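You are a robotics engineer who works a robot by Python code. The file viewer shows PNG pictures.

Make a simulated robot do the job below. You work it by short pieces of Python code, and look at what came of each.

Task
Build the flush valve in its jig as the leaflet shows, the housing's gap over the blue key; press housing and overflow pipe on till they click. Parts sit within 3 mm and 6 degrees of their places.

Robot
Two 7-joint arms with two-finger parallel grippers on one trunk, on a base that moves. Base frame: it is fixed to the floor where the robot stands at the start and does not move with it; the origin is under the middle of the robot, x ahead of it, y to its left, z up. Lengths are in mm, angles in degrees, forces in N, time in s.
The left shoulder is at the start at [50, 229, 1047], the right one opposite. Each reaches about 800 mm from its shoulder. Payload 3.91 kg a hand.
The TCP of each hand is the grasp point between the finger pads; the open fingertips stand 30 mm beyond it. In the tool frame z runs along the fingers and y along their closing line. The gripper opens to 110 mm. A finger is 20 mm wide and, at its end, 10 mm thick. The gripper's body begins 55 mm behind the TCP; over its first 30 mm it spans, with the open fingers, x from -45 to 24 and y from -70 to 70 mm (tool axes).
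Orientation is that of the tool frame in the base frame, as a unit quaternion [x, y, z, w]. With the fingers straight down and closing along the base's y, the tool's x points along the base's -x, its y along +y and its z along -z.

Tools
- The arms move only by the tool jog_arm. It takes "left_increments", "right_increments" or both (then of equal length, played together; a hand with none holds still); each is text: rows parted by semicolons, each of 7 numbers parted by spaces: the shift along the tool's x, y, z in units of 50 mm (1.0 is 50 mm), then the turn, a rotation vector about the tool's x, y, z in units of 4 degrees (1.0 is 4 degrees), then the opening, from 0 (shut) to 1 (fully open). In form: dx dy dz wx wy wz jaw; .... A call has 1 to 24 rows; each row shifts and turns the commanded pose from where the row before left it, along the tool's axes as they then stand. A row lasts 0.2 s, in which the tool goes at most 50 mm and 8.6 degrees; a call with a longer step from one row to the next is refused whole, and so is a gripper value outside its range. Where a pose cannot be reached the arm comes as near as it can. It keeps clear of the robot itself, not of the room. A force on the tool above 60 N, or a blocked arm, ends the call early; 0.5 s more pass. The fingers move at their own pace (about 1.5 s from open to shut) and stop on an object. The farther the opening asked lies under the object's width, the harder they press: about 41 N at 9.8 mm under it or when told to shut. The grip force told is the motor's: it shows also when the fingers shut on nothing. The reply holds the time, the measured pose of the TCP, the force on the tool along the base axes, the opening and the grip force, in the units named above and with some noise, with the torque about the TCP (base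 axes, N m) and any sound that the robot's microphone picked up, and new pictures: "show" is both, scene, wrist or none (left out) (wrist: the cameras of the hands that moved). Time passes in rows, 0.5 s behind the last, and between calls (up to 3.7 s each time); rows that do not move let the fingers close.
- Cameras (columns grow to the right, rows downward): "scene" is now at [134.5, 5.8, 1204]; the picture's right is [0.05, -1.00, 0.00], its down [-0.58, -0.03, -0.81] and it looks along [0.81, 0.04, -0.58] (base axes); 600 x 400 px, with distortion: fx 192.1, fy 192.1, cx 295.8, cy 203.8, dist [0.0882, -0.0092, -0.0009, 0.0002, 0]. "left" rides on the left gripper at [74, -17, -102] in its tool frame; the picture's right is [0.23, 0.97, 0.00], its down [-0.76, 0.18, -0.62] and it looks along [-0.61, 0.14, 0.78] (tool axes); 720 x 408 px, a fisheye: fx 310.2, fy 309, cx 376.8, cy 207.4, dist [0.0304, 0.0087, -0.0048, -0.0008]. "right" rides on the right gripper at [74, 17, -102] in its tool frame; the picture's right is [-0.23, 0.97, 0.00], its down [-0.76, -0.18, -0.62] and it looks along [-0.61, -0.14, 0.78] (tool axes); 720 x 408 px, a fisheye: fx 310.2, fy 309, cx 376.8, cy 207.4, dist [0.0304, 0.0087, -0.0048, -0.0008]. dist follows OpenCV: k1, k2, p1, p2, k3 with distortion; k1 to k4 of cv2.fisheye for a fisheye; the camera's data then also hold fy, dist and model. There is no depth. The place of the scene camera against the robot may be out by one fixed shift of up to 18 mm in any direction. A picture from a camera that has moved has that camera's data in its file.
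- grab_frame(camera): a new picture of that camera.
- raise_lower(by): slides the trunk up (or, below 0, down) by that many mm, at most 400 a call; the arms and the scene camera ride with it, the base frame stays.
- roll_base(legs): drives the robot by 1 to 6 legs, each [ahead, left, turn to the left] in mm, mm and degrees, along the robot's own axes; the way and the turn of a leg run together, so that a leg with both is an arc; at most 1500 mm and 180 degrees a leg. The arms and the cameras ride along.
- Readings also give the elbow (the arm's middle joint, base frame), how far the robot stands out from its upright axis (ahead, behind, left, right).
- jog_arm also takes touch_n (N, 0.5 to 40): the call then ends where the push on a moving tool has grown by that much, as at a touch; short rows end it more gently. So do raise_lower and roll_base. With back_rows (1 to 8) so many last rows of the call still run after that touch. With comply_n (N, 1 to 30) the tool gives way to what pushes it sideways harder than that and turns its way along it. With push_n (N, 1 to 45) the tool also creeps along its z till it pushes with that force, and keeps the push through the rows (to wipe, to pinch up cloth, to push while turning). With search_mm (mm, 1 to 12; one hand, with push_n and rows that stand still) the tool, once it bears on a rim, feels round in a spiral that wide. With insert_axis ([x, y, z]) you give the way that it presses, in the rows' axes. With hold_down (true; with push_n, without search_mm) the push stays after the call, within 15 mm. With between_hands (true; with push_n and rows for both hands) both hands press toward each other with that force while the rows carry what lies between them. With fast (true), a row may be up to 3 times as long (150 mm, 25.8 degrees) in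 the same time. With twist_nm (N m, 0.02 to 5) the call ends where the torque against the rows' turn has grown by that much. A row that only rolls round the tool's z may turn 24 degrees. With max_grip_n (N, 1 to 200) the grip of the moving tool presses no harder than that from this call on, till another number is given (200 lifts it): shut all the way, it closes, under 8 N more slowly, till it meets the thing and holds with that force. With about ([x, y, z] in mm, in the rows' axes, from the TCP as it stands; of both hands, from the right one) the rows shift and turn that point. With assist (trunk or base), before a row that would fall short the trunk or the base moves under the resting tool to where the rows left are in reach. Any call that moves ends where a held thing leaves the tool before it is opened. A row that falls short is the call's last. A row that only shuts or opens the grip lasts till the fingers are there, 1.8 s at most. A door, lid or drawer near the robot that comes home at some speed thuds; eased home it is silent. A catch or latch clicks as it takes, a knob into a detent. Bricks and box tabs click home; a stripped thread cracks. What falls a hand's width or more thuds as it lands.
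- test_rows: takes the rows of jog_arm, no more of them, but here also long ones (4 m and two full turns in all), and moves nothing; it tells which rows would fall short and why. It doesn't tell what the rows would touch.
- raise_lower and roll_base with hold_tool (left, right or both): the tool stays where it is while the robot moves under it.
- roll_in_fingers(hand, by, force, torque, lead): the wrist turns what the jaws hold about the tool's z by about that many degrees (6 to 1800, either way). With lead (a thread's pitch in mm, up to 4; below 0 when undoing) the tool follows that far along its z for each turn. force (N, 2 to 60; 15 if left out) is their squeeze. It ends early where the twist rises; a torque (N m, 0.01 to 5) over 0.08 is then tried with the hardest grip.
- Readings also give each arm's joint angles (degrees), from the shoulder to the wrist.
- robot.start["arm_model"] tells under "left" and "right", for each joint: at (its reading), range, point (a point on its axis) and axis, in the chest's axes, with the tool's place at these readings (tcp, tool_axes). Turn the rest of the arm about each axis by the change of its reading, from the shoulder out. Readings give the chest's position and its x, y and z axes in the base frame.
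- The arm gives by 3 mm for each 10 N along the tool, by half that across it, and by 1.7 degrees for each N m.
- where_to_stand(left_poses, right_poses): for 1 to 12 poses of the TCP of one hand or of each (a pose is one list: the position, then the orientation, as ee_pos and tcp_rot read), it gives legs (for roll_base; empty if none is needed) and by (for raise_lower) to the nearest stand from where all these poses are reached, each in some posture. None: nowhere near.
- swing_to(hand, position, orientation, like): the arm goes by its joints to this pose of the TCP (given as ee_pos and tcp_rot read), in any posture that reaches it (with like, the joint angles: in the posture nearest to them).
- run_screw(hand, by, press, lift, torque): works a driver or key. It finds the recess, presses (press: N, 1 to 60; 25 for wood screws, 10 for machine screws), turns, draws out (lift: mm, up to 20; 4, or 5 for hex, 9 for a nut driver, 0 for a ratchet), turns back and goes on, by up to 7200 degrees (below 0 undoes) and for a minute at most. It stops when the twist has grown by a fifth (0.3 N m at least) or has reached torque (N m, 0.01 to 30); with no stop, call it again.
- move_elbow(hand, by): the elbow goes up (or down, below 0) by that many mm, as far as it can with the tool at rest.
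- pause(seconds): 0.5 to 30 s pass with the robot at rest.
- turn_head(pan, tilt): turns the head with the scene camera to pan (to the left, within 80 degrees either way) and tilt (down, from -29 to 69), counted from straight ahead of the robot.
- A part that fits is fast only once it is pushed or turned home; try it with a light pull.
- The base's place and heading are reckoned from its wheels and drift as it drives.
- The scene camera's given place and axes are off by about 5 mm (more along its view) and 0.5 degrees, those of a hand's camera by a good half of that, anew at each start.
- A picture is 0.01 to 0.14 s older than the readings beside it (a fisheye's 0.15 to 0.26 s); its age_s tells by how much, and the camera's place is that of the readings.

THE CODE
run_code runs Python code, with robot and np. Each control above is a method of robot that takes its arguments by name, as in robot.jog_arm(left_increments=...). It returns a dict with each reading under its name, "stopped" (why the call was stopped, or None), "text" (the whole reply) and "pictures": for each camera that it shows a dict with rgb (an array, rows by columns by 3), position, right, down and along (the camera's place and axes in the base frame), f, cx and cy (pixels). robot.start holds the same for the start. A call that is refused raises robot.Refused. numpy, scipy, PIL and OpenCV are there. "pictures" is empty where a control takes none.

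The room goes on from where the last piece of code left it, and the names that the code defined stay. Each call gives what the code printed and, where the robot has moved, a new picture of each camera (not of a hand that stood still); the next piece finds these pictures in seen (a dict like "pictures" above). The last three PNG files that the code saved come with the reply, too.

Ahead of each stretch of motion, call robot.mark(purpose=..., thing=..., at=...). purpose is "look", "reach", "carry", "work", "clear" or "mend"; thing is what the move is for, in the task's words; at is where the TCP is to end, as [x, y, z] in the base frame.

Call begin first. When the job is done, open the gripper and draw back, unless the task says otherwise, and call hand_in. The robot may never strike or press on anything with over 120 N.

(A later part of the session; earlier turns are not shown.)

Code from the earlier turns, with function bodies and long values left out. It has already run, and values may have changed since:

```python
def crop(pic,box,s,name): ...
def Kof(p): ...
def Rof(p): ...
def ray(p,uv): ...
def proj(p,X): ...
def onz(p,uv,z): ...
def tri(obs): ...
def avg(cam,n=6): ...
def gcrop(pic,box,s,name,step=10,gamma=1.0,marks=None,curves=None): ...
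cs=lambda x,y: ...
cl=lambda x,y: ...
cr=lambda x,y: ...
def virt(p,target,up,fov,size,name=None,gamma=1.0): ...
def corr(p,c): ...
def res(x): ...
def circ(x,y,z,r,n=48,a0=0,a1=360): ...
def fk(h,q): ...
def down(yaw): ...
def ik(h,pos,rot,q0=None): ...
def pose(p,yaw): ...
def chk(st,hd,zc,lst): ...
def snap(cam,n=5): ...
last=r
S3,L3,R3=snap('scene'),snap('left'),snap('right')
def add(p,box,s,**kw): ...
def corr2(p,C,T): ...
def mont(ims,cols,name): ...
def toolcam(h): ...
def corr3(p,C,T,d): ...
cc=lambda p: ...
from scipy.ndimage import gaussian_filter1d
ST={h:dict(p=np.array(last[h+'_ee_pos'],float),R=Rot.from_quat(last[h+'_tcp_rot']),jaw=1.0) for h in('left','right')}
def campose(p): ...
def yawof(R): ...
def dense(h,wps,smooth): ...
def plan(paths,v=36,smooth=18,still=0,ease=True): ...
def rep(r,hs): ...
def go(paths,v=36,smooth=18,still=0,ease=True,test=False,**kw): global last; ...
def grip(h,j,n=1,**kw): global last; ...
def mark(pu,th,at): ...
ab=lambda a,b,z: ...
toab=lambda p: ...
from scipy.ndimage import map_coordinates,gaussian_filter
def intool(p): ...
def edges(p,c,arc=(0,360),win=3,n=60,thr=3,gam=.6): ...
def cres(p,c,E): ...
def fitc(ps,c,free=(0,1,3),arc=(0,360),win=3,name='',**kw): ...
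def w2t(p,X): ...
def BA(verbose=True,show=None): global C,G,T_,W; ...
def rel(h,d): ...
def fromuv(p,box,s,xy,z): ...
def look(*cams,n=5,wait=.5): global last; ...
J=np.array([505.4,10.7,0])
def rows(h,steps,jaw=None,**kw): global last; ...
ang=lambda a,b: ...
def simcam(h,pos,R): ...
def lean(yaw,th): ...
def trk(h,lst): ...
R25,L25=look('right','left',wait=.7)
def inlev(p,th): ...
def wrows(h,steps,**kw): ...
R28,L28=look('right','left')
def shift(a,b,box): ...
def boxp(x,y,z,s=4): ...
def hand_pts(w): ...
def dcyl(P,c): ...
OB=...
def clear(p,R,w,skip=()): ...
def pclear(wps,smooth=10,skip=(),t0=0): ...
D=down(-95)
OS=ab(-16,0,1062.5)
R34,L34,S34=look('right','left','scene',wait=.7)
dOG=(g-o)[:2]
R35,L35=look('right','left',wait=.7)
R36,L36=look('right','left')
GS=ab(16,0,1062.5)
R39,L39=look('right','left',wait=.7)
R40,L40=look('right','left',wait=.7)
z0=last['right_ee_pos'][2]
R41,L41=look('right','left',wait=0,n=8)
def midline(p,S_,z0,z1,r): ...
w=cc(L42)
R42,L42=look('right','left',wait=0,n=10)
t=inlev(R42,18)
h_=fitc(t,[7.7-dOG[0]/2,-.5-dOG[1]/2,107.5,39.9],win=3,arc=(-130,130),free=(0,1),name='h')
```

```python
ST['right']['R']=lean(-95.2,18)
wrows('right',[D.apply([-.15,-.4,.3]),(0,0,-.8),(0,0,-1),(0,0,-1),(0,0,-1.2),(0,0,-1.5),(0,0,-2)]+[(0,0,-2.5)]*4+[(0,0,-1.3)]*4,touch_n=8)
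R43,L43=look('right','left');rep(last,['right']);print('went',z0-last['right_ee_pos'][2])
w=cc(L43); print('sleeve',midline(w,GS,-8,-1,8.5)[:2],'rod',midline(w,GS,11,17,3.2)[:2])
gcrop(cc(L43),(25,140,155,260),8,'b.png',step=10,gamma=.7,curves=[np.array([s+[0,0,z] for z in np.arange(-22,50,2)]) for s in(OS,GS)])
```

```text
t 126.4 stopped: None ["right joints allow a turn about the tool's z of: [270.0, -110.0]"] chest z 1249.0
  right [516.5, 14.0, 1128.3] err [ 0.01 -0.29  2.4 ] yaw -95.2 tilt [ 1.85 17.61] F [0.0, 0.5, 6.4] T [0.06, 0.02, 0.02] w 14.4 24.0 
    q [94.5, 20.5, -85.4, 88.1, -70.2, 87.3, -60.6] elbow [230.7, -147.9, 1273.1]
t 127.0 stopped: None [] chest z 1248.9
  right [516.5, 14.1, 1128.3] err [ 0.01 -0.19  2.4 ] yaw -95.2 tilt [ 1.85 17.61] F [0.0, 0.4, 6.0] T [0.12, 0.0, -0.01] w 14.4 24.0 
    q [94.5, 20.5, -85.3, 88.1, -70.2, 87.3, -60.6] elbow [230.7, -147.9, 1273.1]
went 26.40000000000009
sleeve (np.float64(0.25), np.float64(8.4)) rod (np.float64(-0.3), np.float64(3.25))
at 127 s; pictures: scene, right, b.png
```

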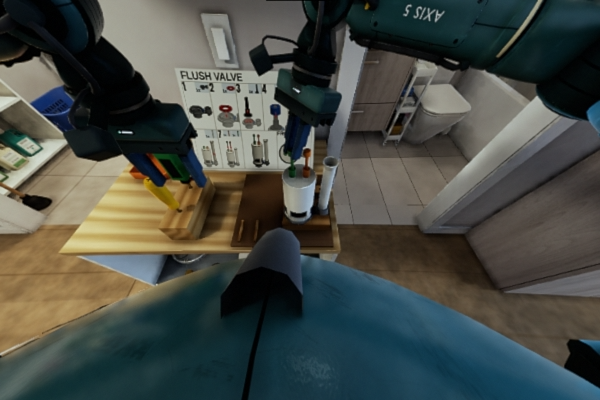

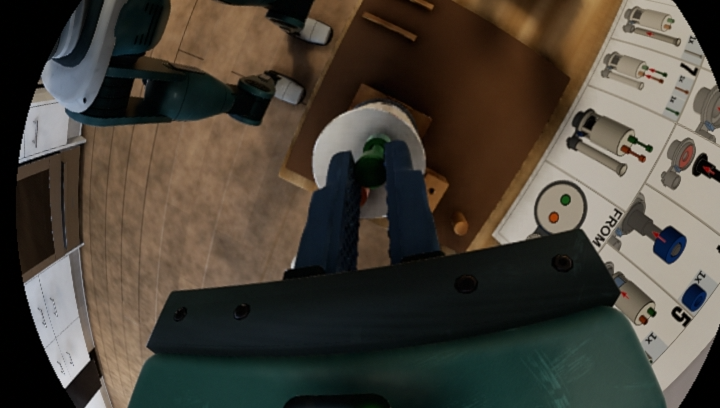

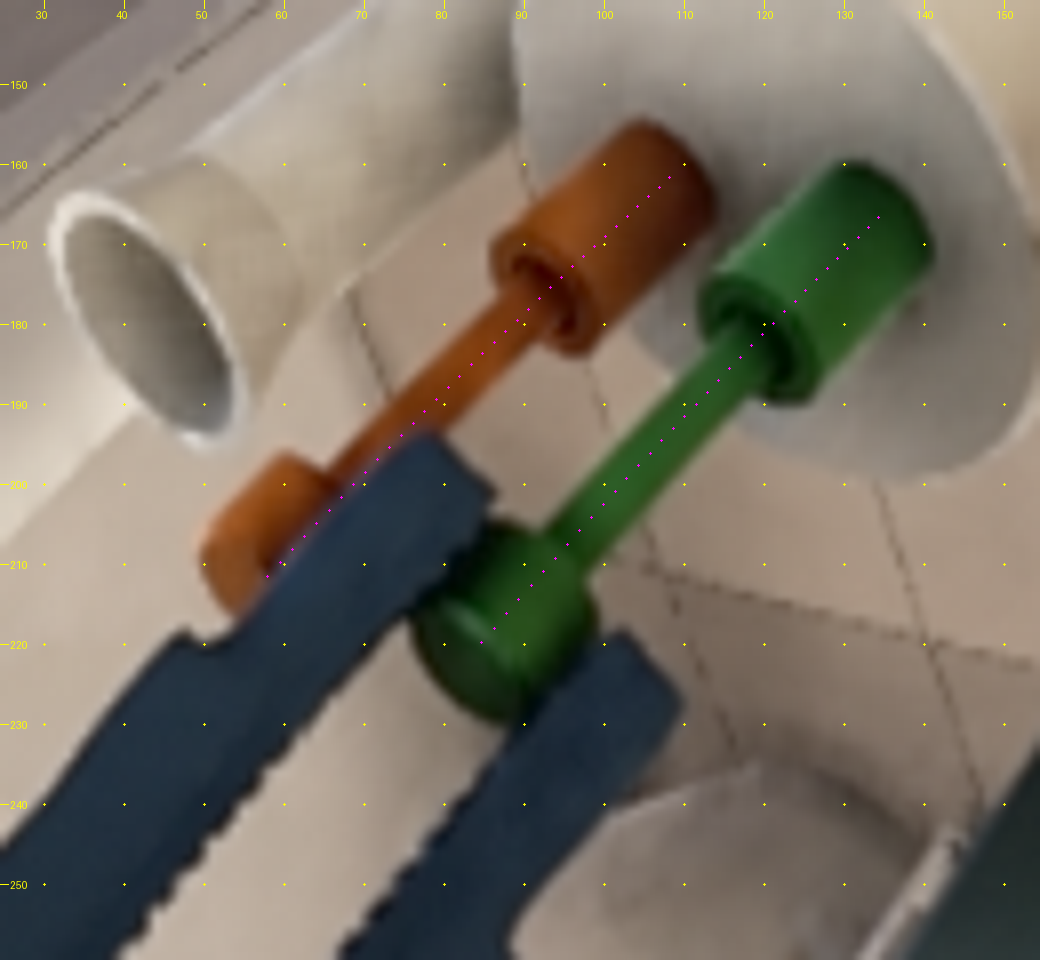

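```python
END=ab(-185,-45,1180)
mark('clear','green rod',END)
d=ST['right']['R'].inv().apply([0,0,1.8])/50
r=robot.jog_arm(right_increments='%.5f %.5f %.5f 0 0 0 0;0 0 0 0 0 0 0.205;0 0 0 0 0 0 0.205'%tuple(d)); last=r
ST['right']['p']=ST['right']['p']+[0,0,1.8];ST['right']['jaw']=.205;rep(r,['right'])
assert r['right_gripper_width']>20
OB['green']=(*GS[:2],8.5,1060,1113)
p0=ST['right']['p'].copy()
wps=[(p0+[0,0,52],None,.205),(END,down(-50),.8)]
pclear(wps,9,t0=.1)
go({'right':wps},v=34,smooth=9)
R44,L44,S44=look('right','left','scene',wait=.8,n=8);rep(last,['right','left'])
cur=[np.array([s+[0,0,z] for z in np.arange(-22,50,3)]) for s in(OS,GS)]
gcrop(cc(L44),(25,45,255,245),5,'a.png',step=0,gamma=.7,curves=cur)
virt(cc(R44),ab(-25,0,990),[0,0,1],42,1100,'b.png',.6)
gcrop(S44,(120,55,370,265),4.5,'c.png',step=0,gamma=.7)
print('foot',shift(L25,L44,(175,62,232,130)),'rails',shift(L25,L44,(280,30,360,110)))
```

```text
t 127.8 stopped: None ["right joints allow a turn about the tool's z of: [270.0, -110.0]"] chest z 1248.9
  right [515.7, 13.3, 1128.7] err [-0.79 -0.99  1.  ] yaw -95.2 tilt [ 1.85 17.61] F [1.2, -0.8, 1.0] T [0.0, 0.01, 0.02] w 22.6 0.0 
    q [94.5, 20.6, -85.4, 88.2, -70.3, 87.2, -60.5] elbow [227.7, -147.1, 1273.1]
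[(15.7, 0.1, 'fingers-green'), (17.0, 0.1, 'fingers-orange'), (64.8, 0.4, 'fingers-funnel'), (65.1, 0.1, 'fingers-gs'), (65.2, 0.4, 'fingers-pipe'), (65.4, 0.1, 'fingers-os')]
t 130.9 stopped: None ["right joints allow a turn about the tool's z of: [280.0, -60.0]"] chest z 1249.0
  right [343.0, -90.1, 1179.6] err [-0.26 -1.   -0.4 ] yaw -50.1 tilt [ 0.21 -0.1 ] F [0.3, 0.3, 0.8] T [0.01, 0.03, 0.0] w 88.8 0.1 
    q [100.5, 51.3, -79.3, 115.7, -75.6, 103.7, -107.3] elbow [64.6, -184.8, 1292.4]
t 131.7 stopped: None [] chest z 1249.0
  right [343.1, -90.0, 1179.7] err [-0.16 -0.9  -0.3 ] yaw -50.2 tilt [0.26 0.01] F [0.6, 0.2, 0.4] T [0.02, 0.0, -0.02] w 88.8 0.1 
    q [100.6, 51.2, -79.3, 115.6, -75.6, 103.7, -107.3] elbow [66.2, -183.1, 1291.9]
  left [596.9, 218.2, 1128.7] err [-2.24  1.97 -1.3 ] yaw -44.9 tilt [ 0.12 -0.3 ] F [0.5, 0.2, -0.6] T [0.0, -0.01, 0.02] w 59.5 0.0 
    q [99.4, 55.6, -86.1, 125.4, -79.0, 96.1, -110.1] elbow [705.3, 495.6, 1282.7]
foot [-0.89 -0.18] rails [0.05 0.06]
at 132 s; pictures: scene, right, a.png, b.png, c.png
```

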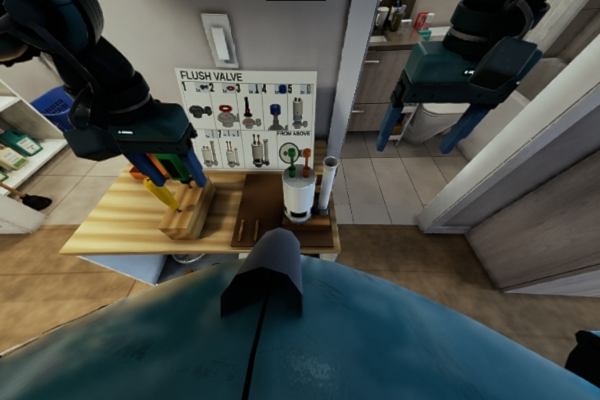

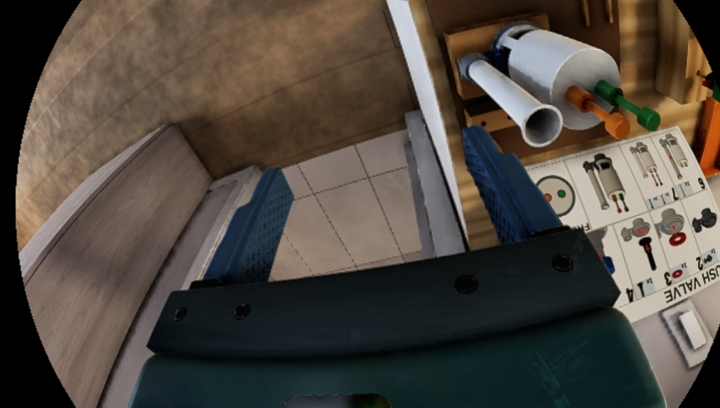

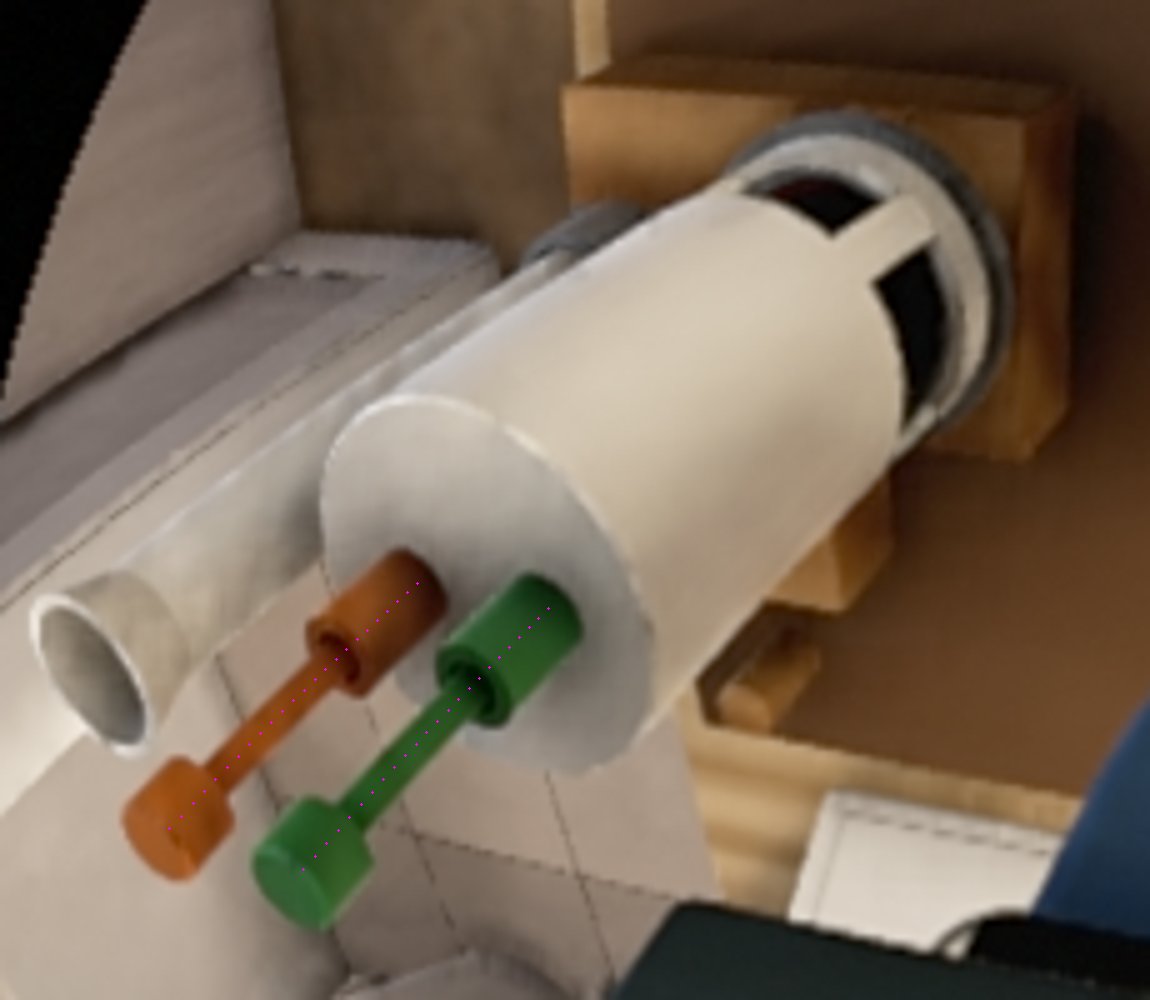

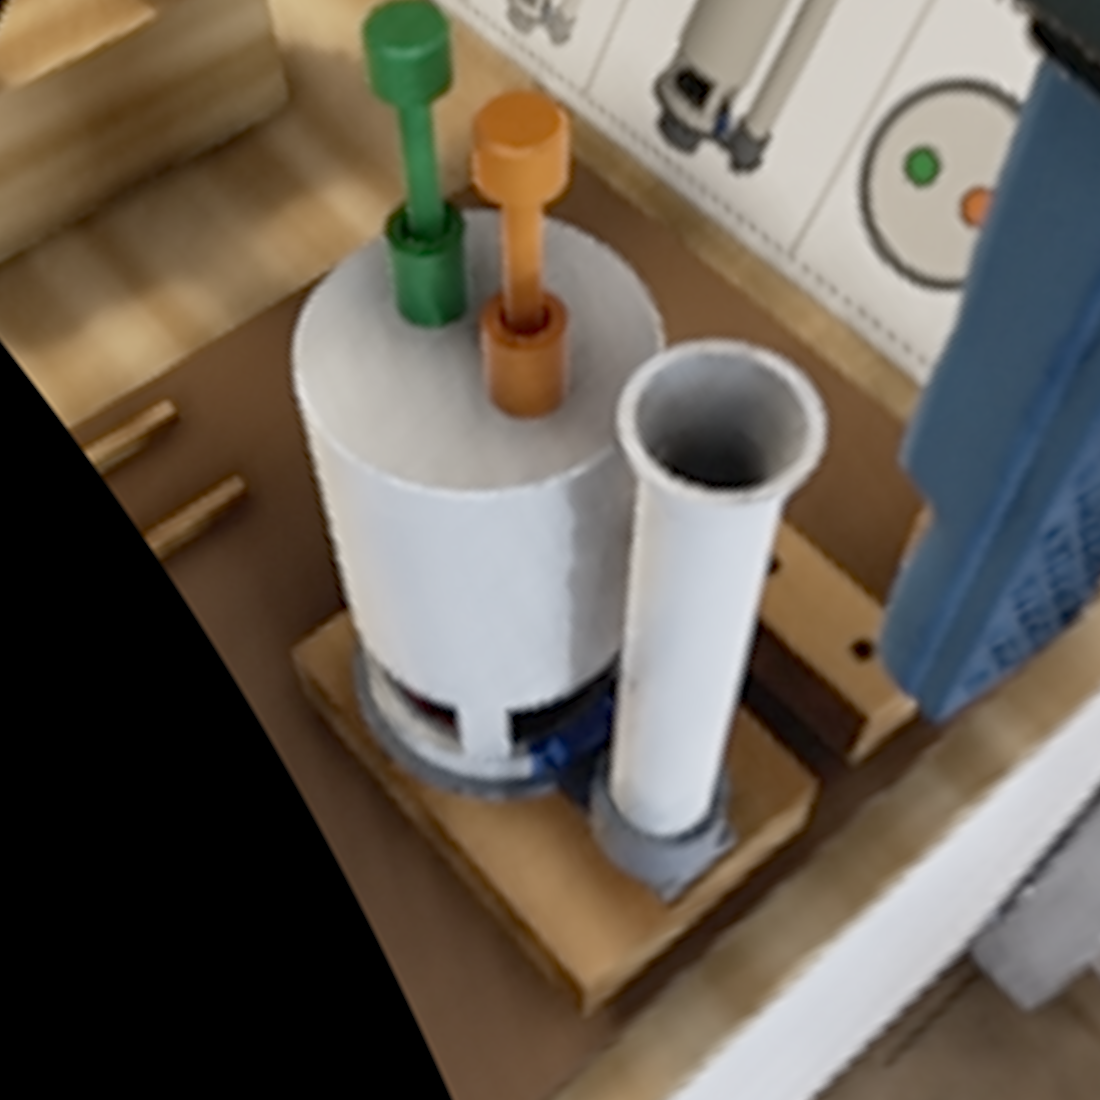

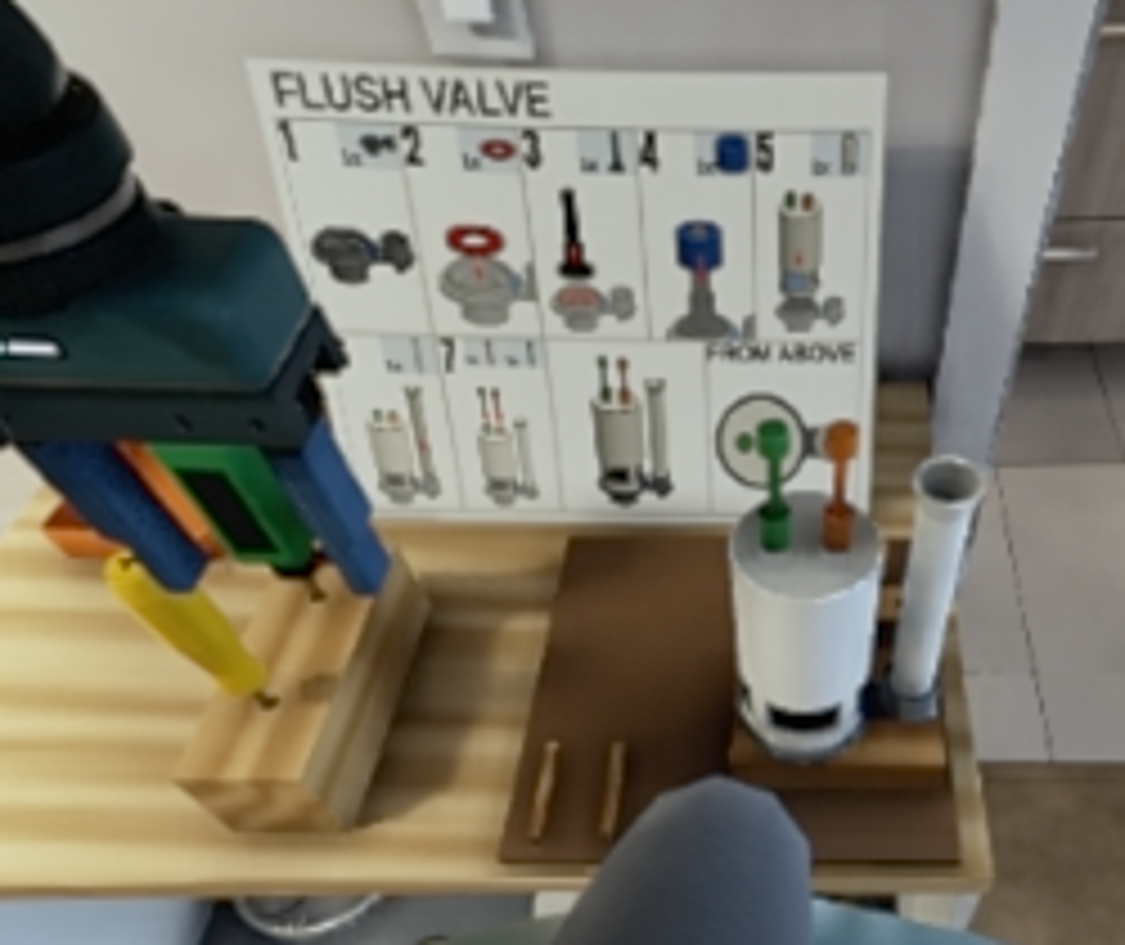

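```python
v=virt(cc(R44),ab(-25,0,990),[0,0,1],42,1100); wl=cc(L44)
for nm,a,b in[('green head',(407,31),(292,889)),('orange head',(521,124),(154,842)),('pipe top',(721,421),(90,674))]:
    X,e=tri([(v,np.array(a,float)),(wl,np.array([25+b[0]/5-.5,45+b[1]/5-.5]))]); print(nm,toab(X),e)
h_=fitc([cc(R44),wl],[J[0],J[1],1041,39.8],free=(0,1,2),win=2.5,name='housing top');print(toab(h_[:3]))
mont([gcrop(p,(110,120,260,260),4,None,step=0,gamma=.7) for p in(S3,S44)],2,'a.png')
```

```text
green head [  15.44    1.42 1112.72] [array([-0.6,  1.5]), array([-0. ,  0.4])]
orange head [ -16.54    0.49 1113.4 ] [array([-1.9,  4. ]), array([-0.,  1.])]
pipe top [ -68.25    0.51 1083.17] [array([-3.1,  5. ]), array([0. , 1.1])]
housing top [ 505.95    9.68 1042.11   39.8 ] n [44, 37] mad 0.23
[  -0.34    1.11 1042.11]
at 132 s; pictures: a.png
```

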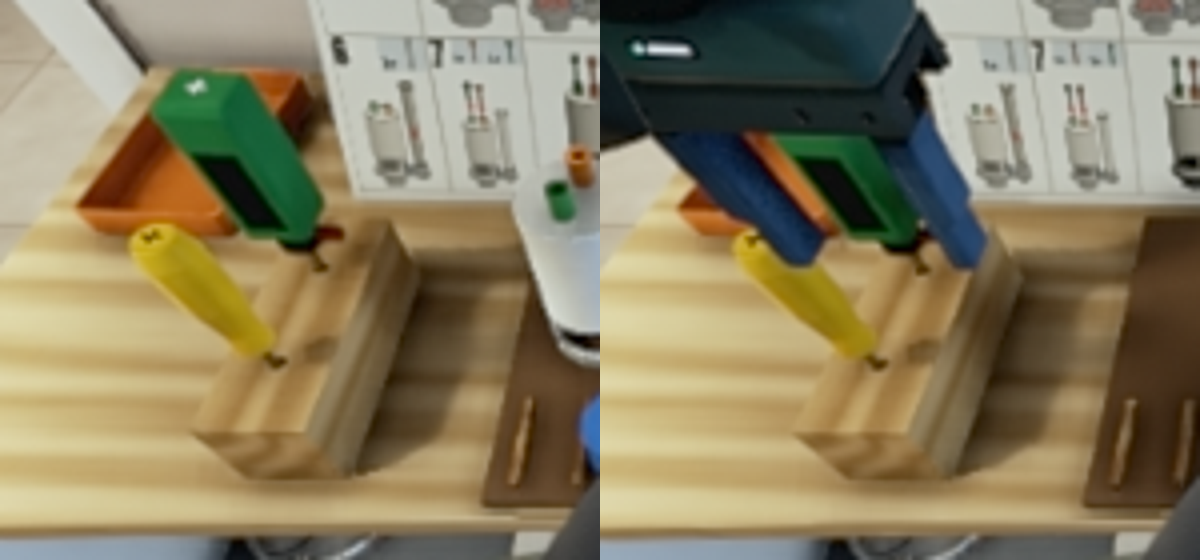

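Request:
hand_in()

```text
Handed in.
```

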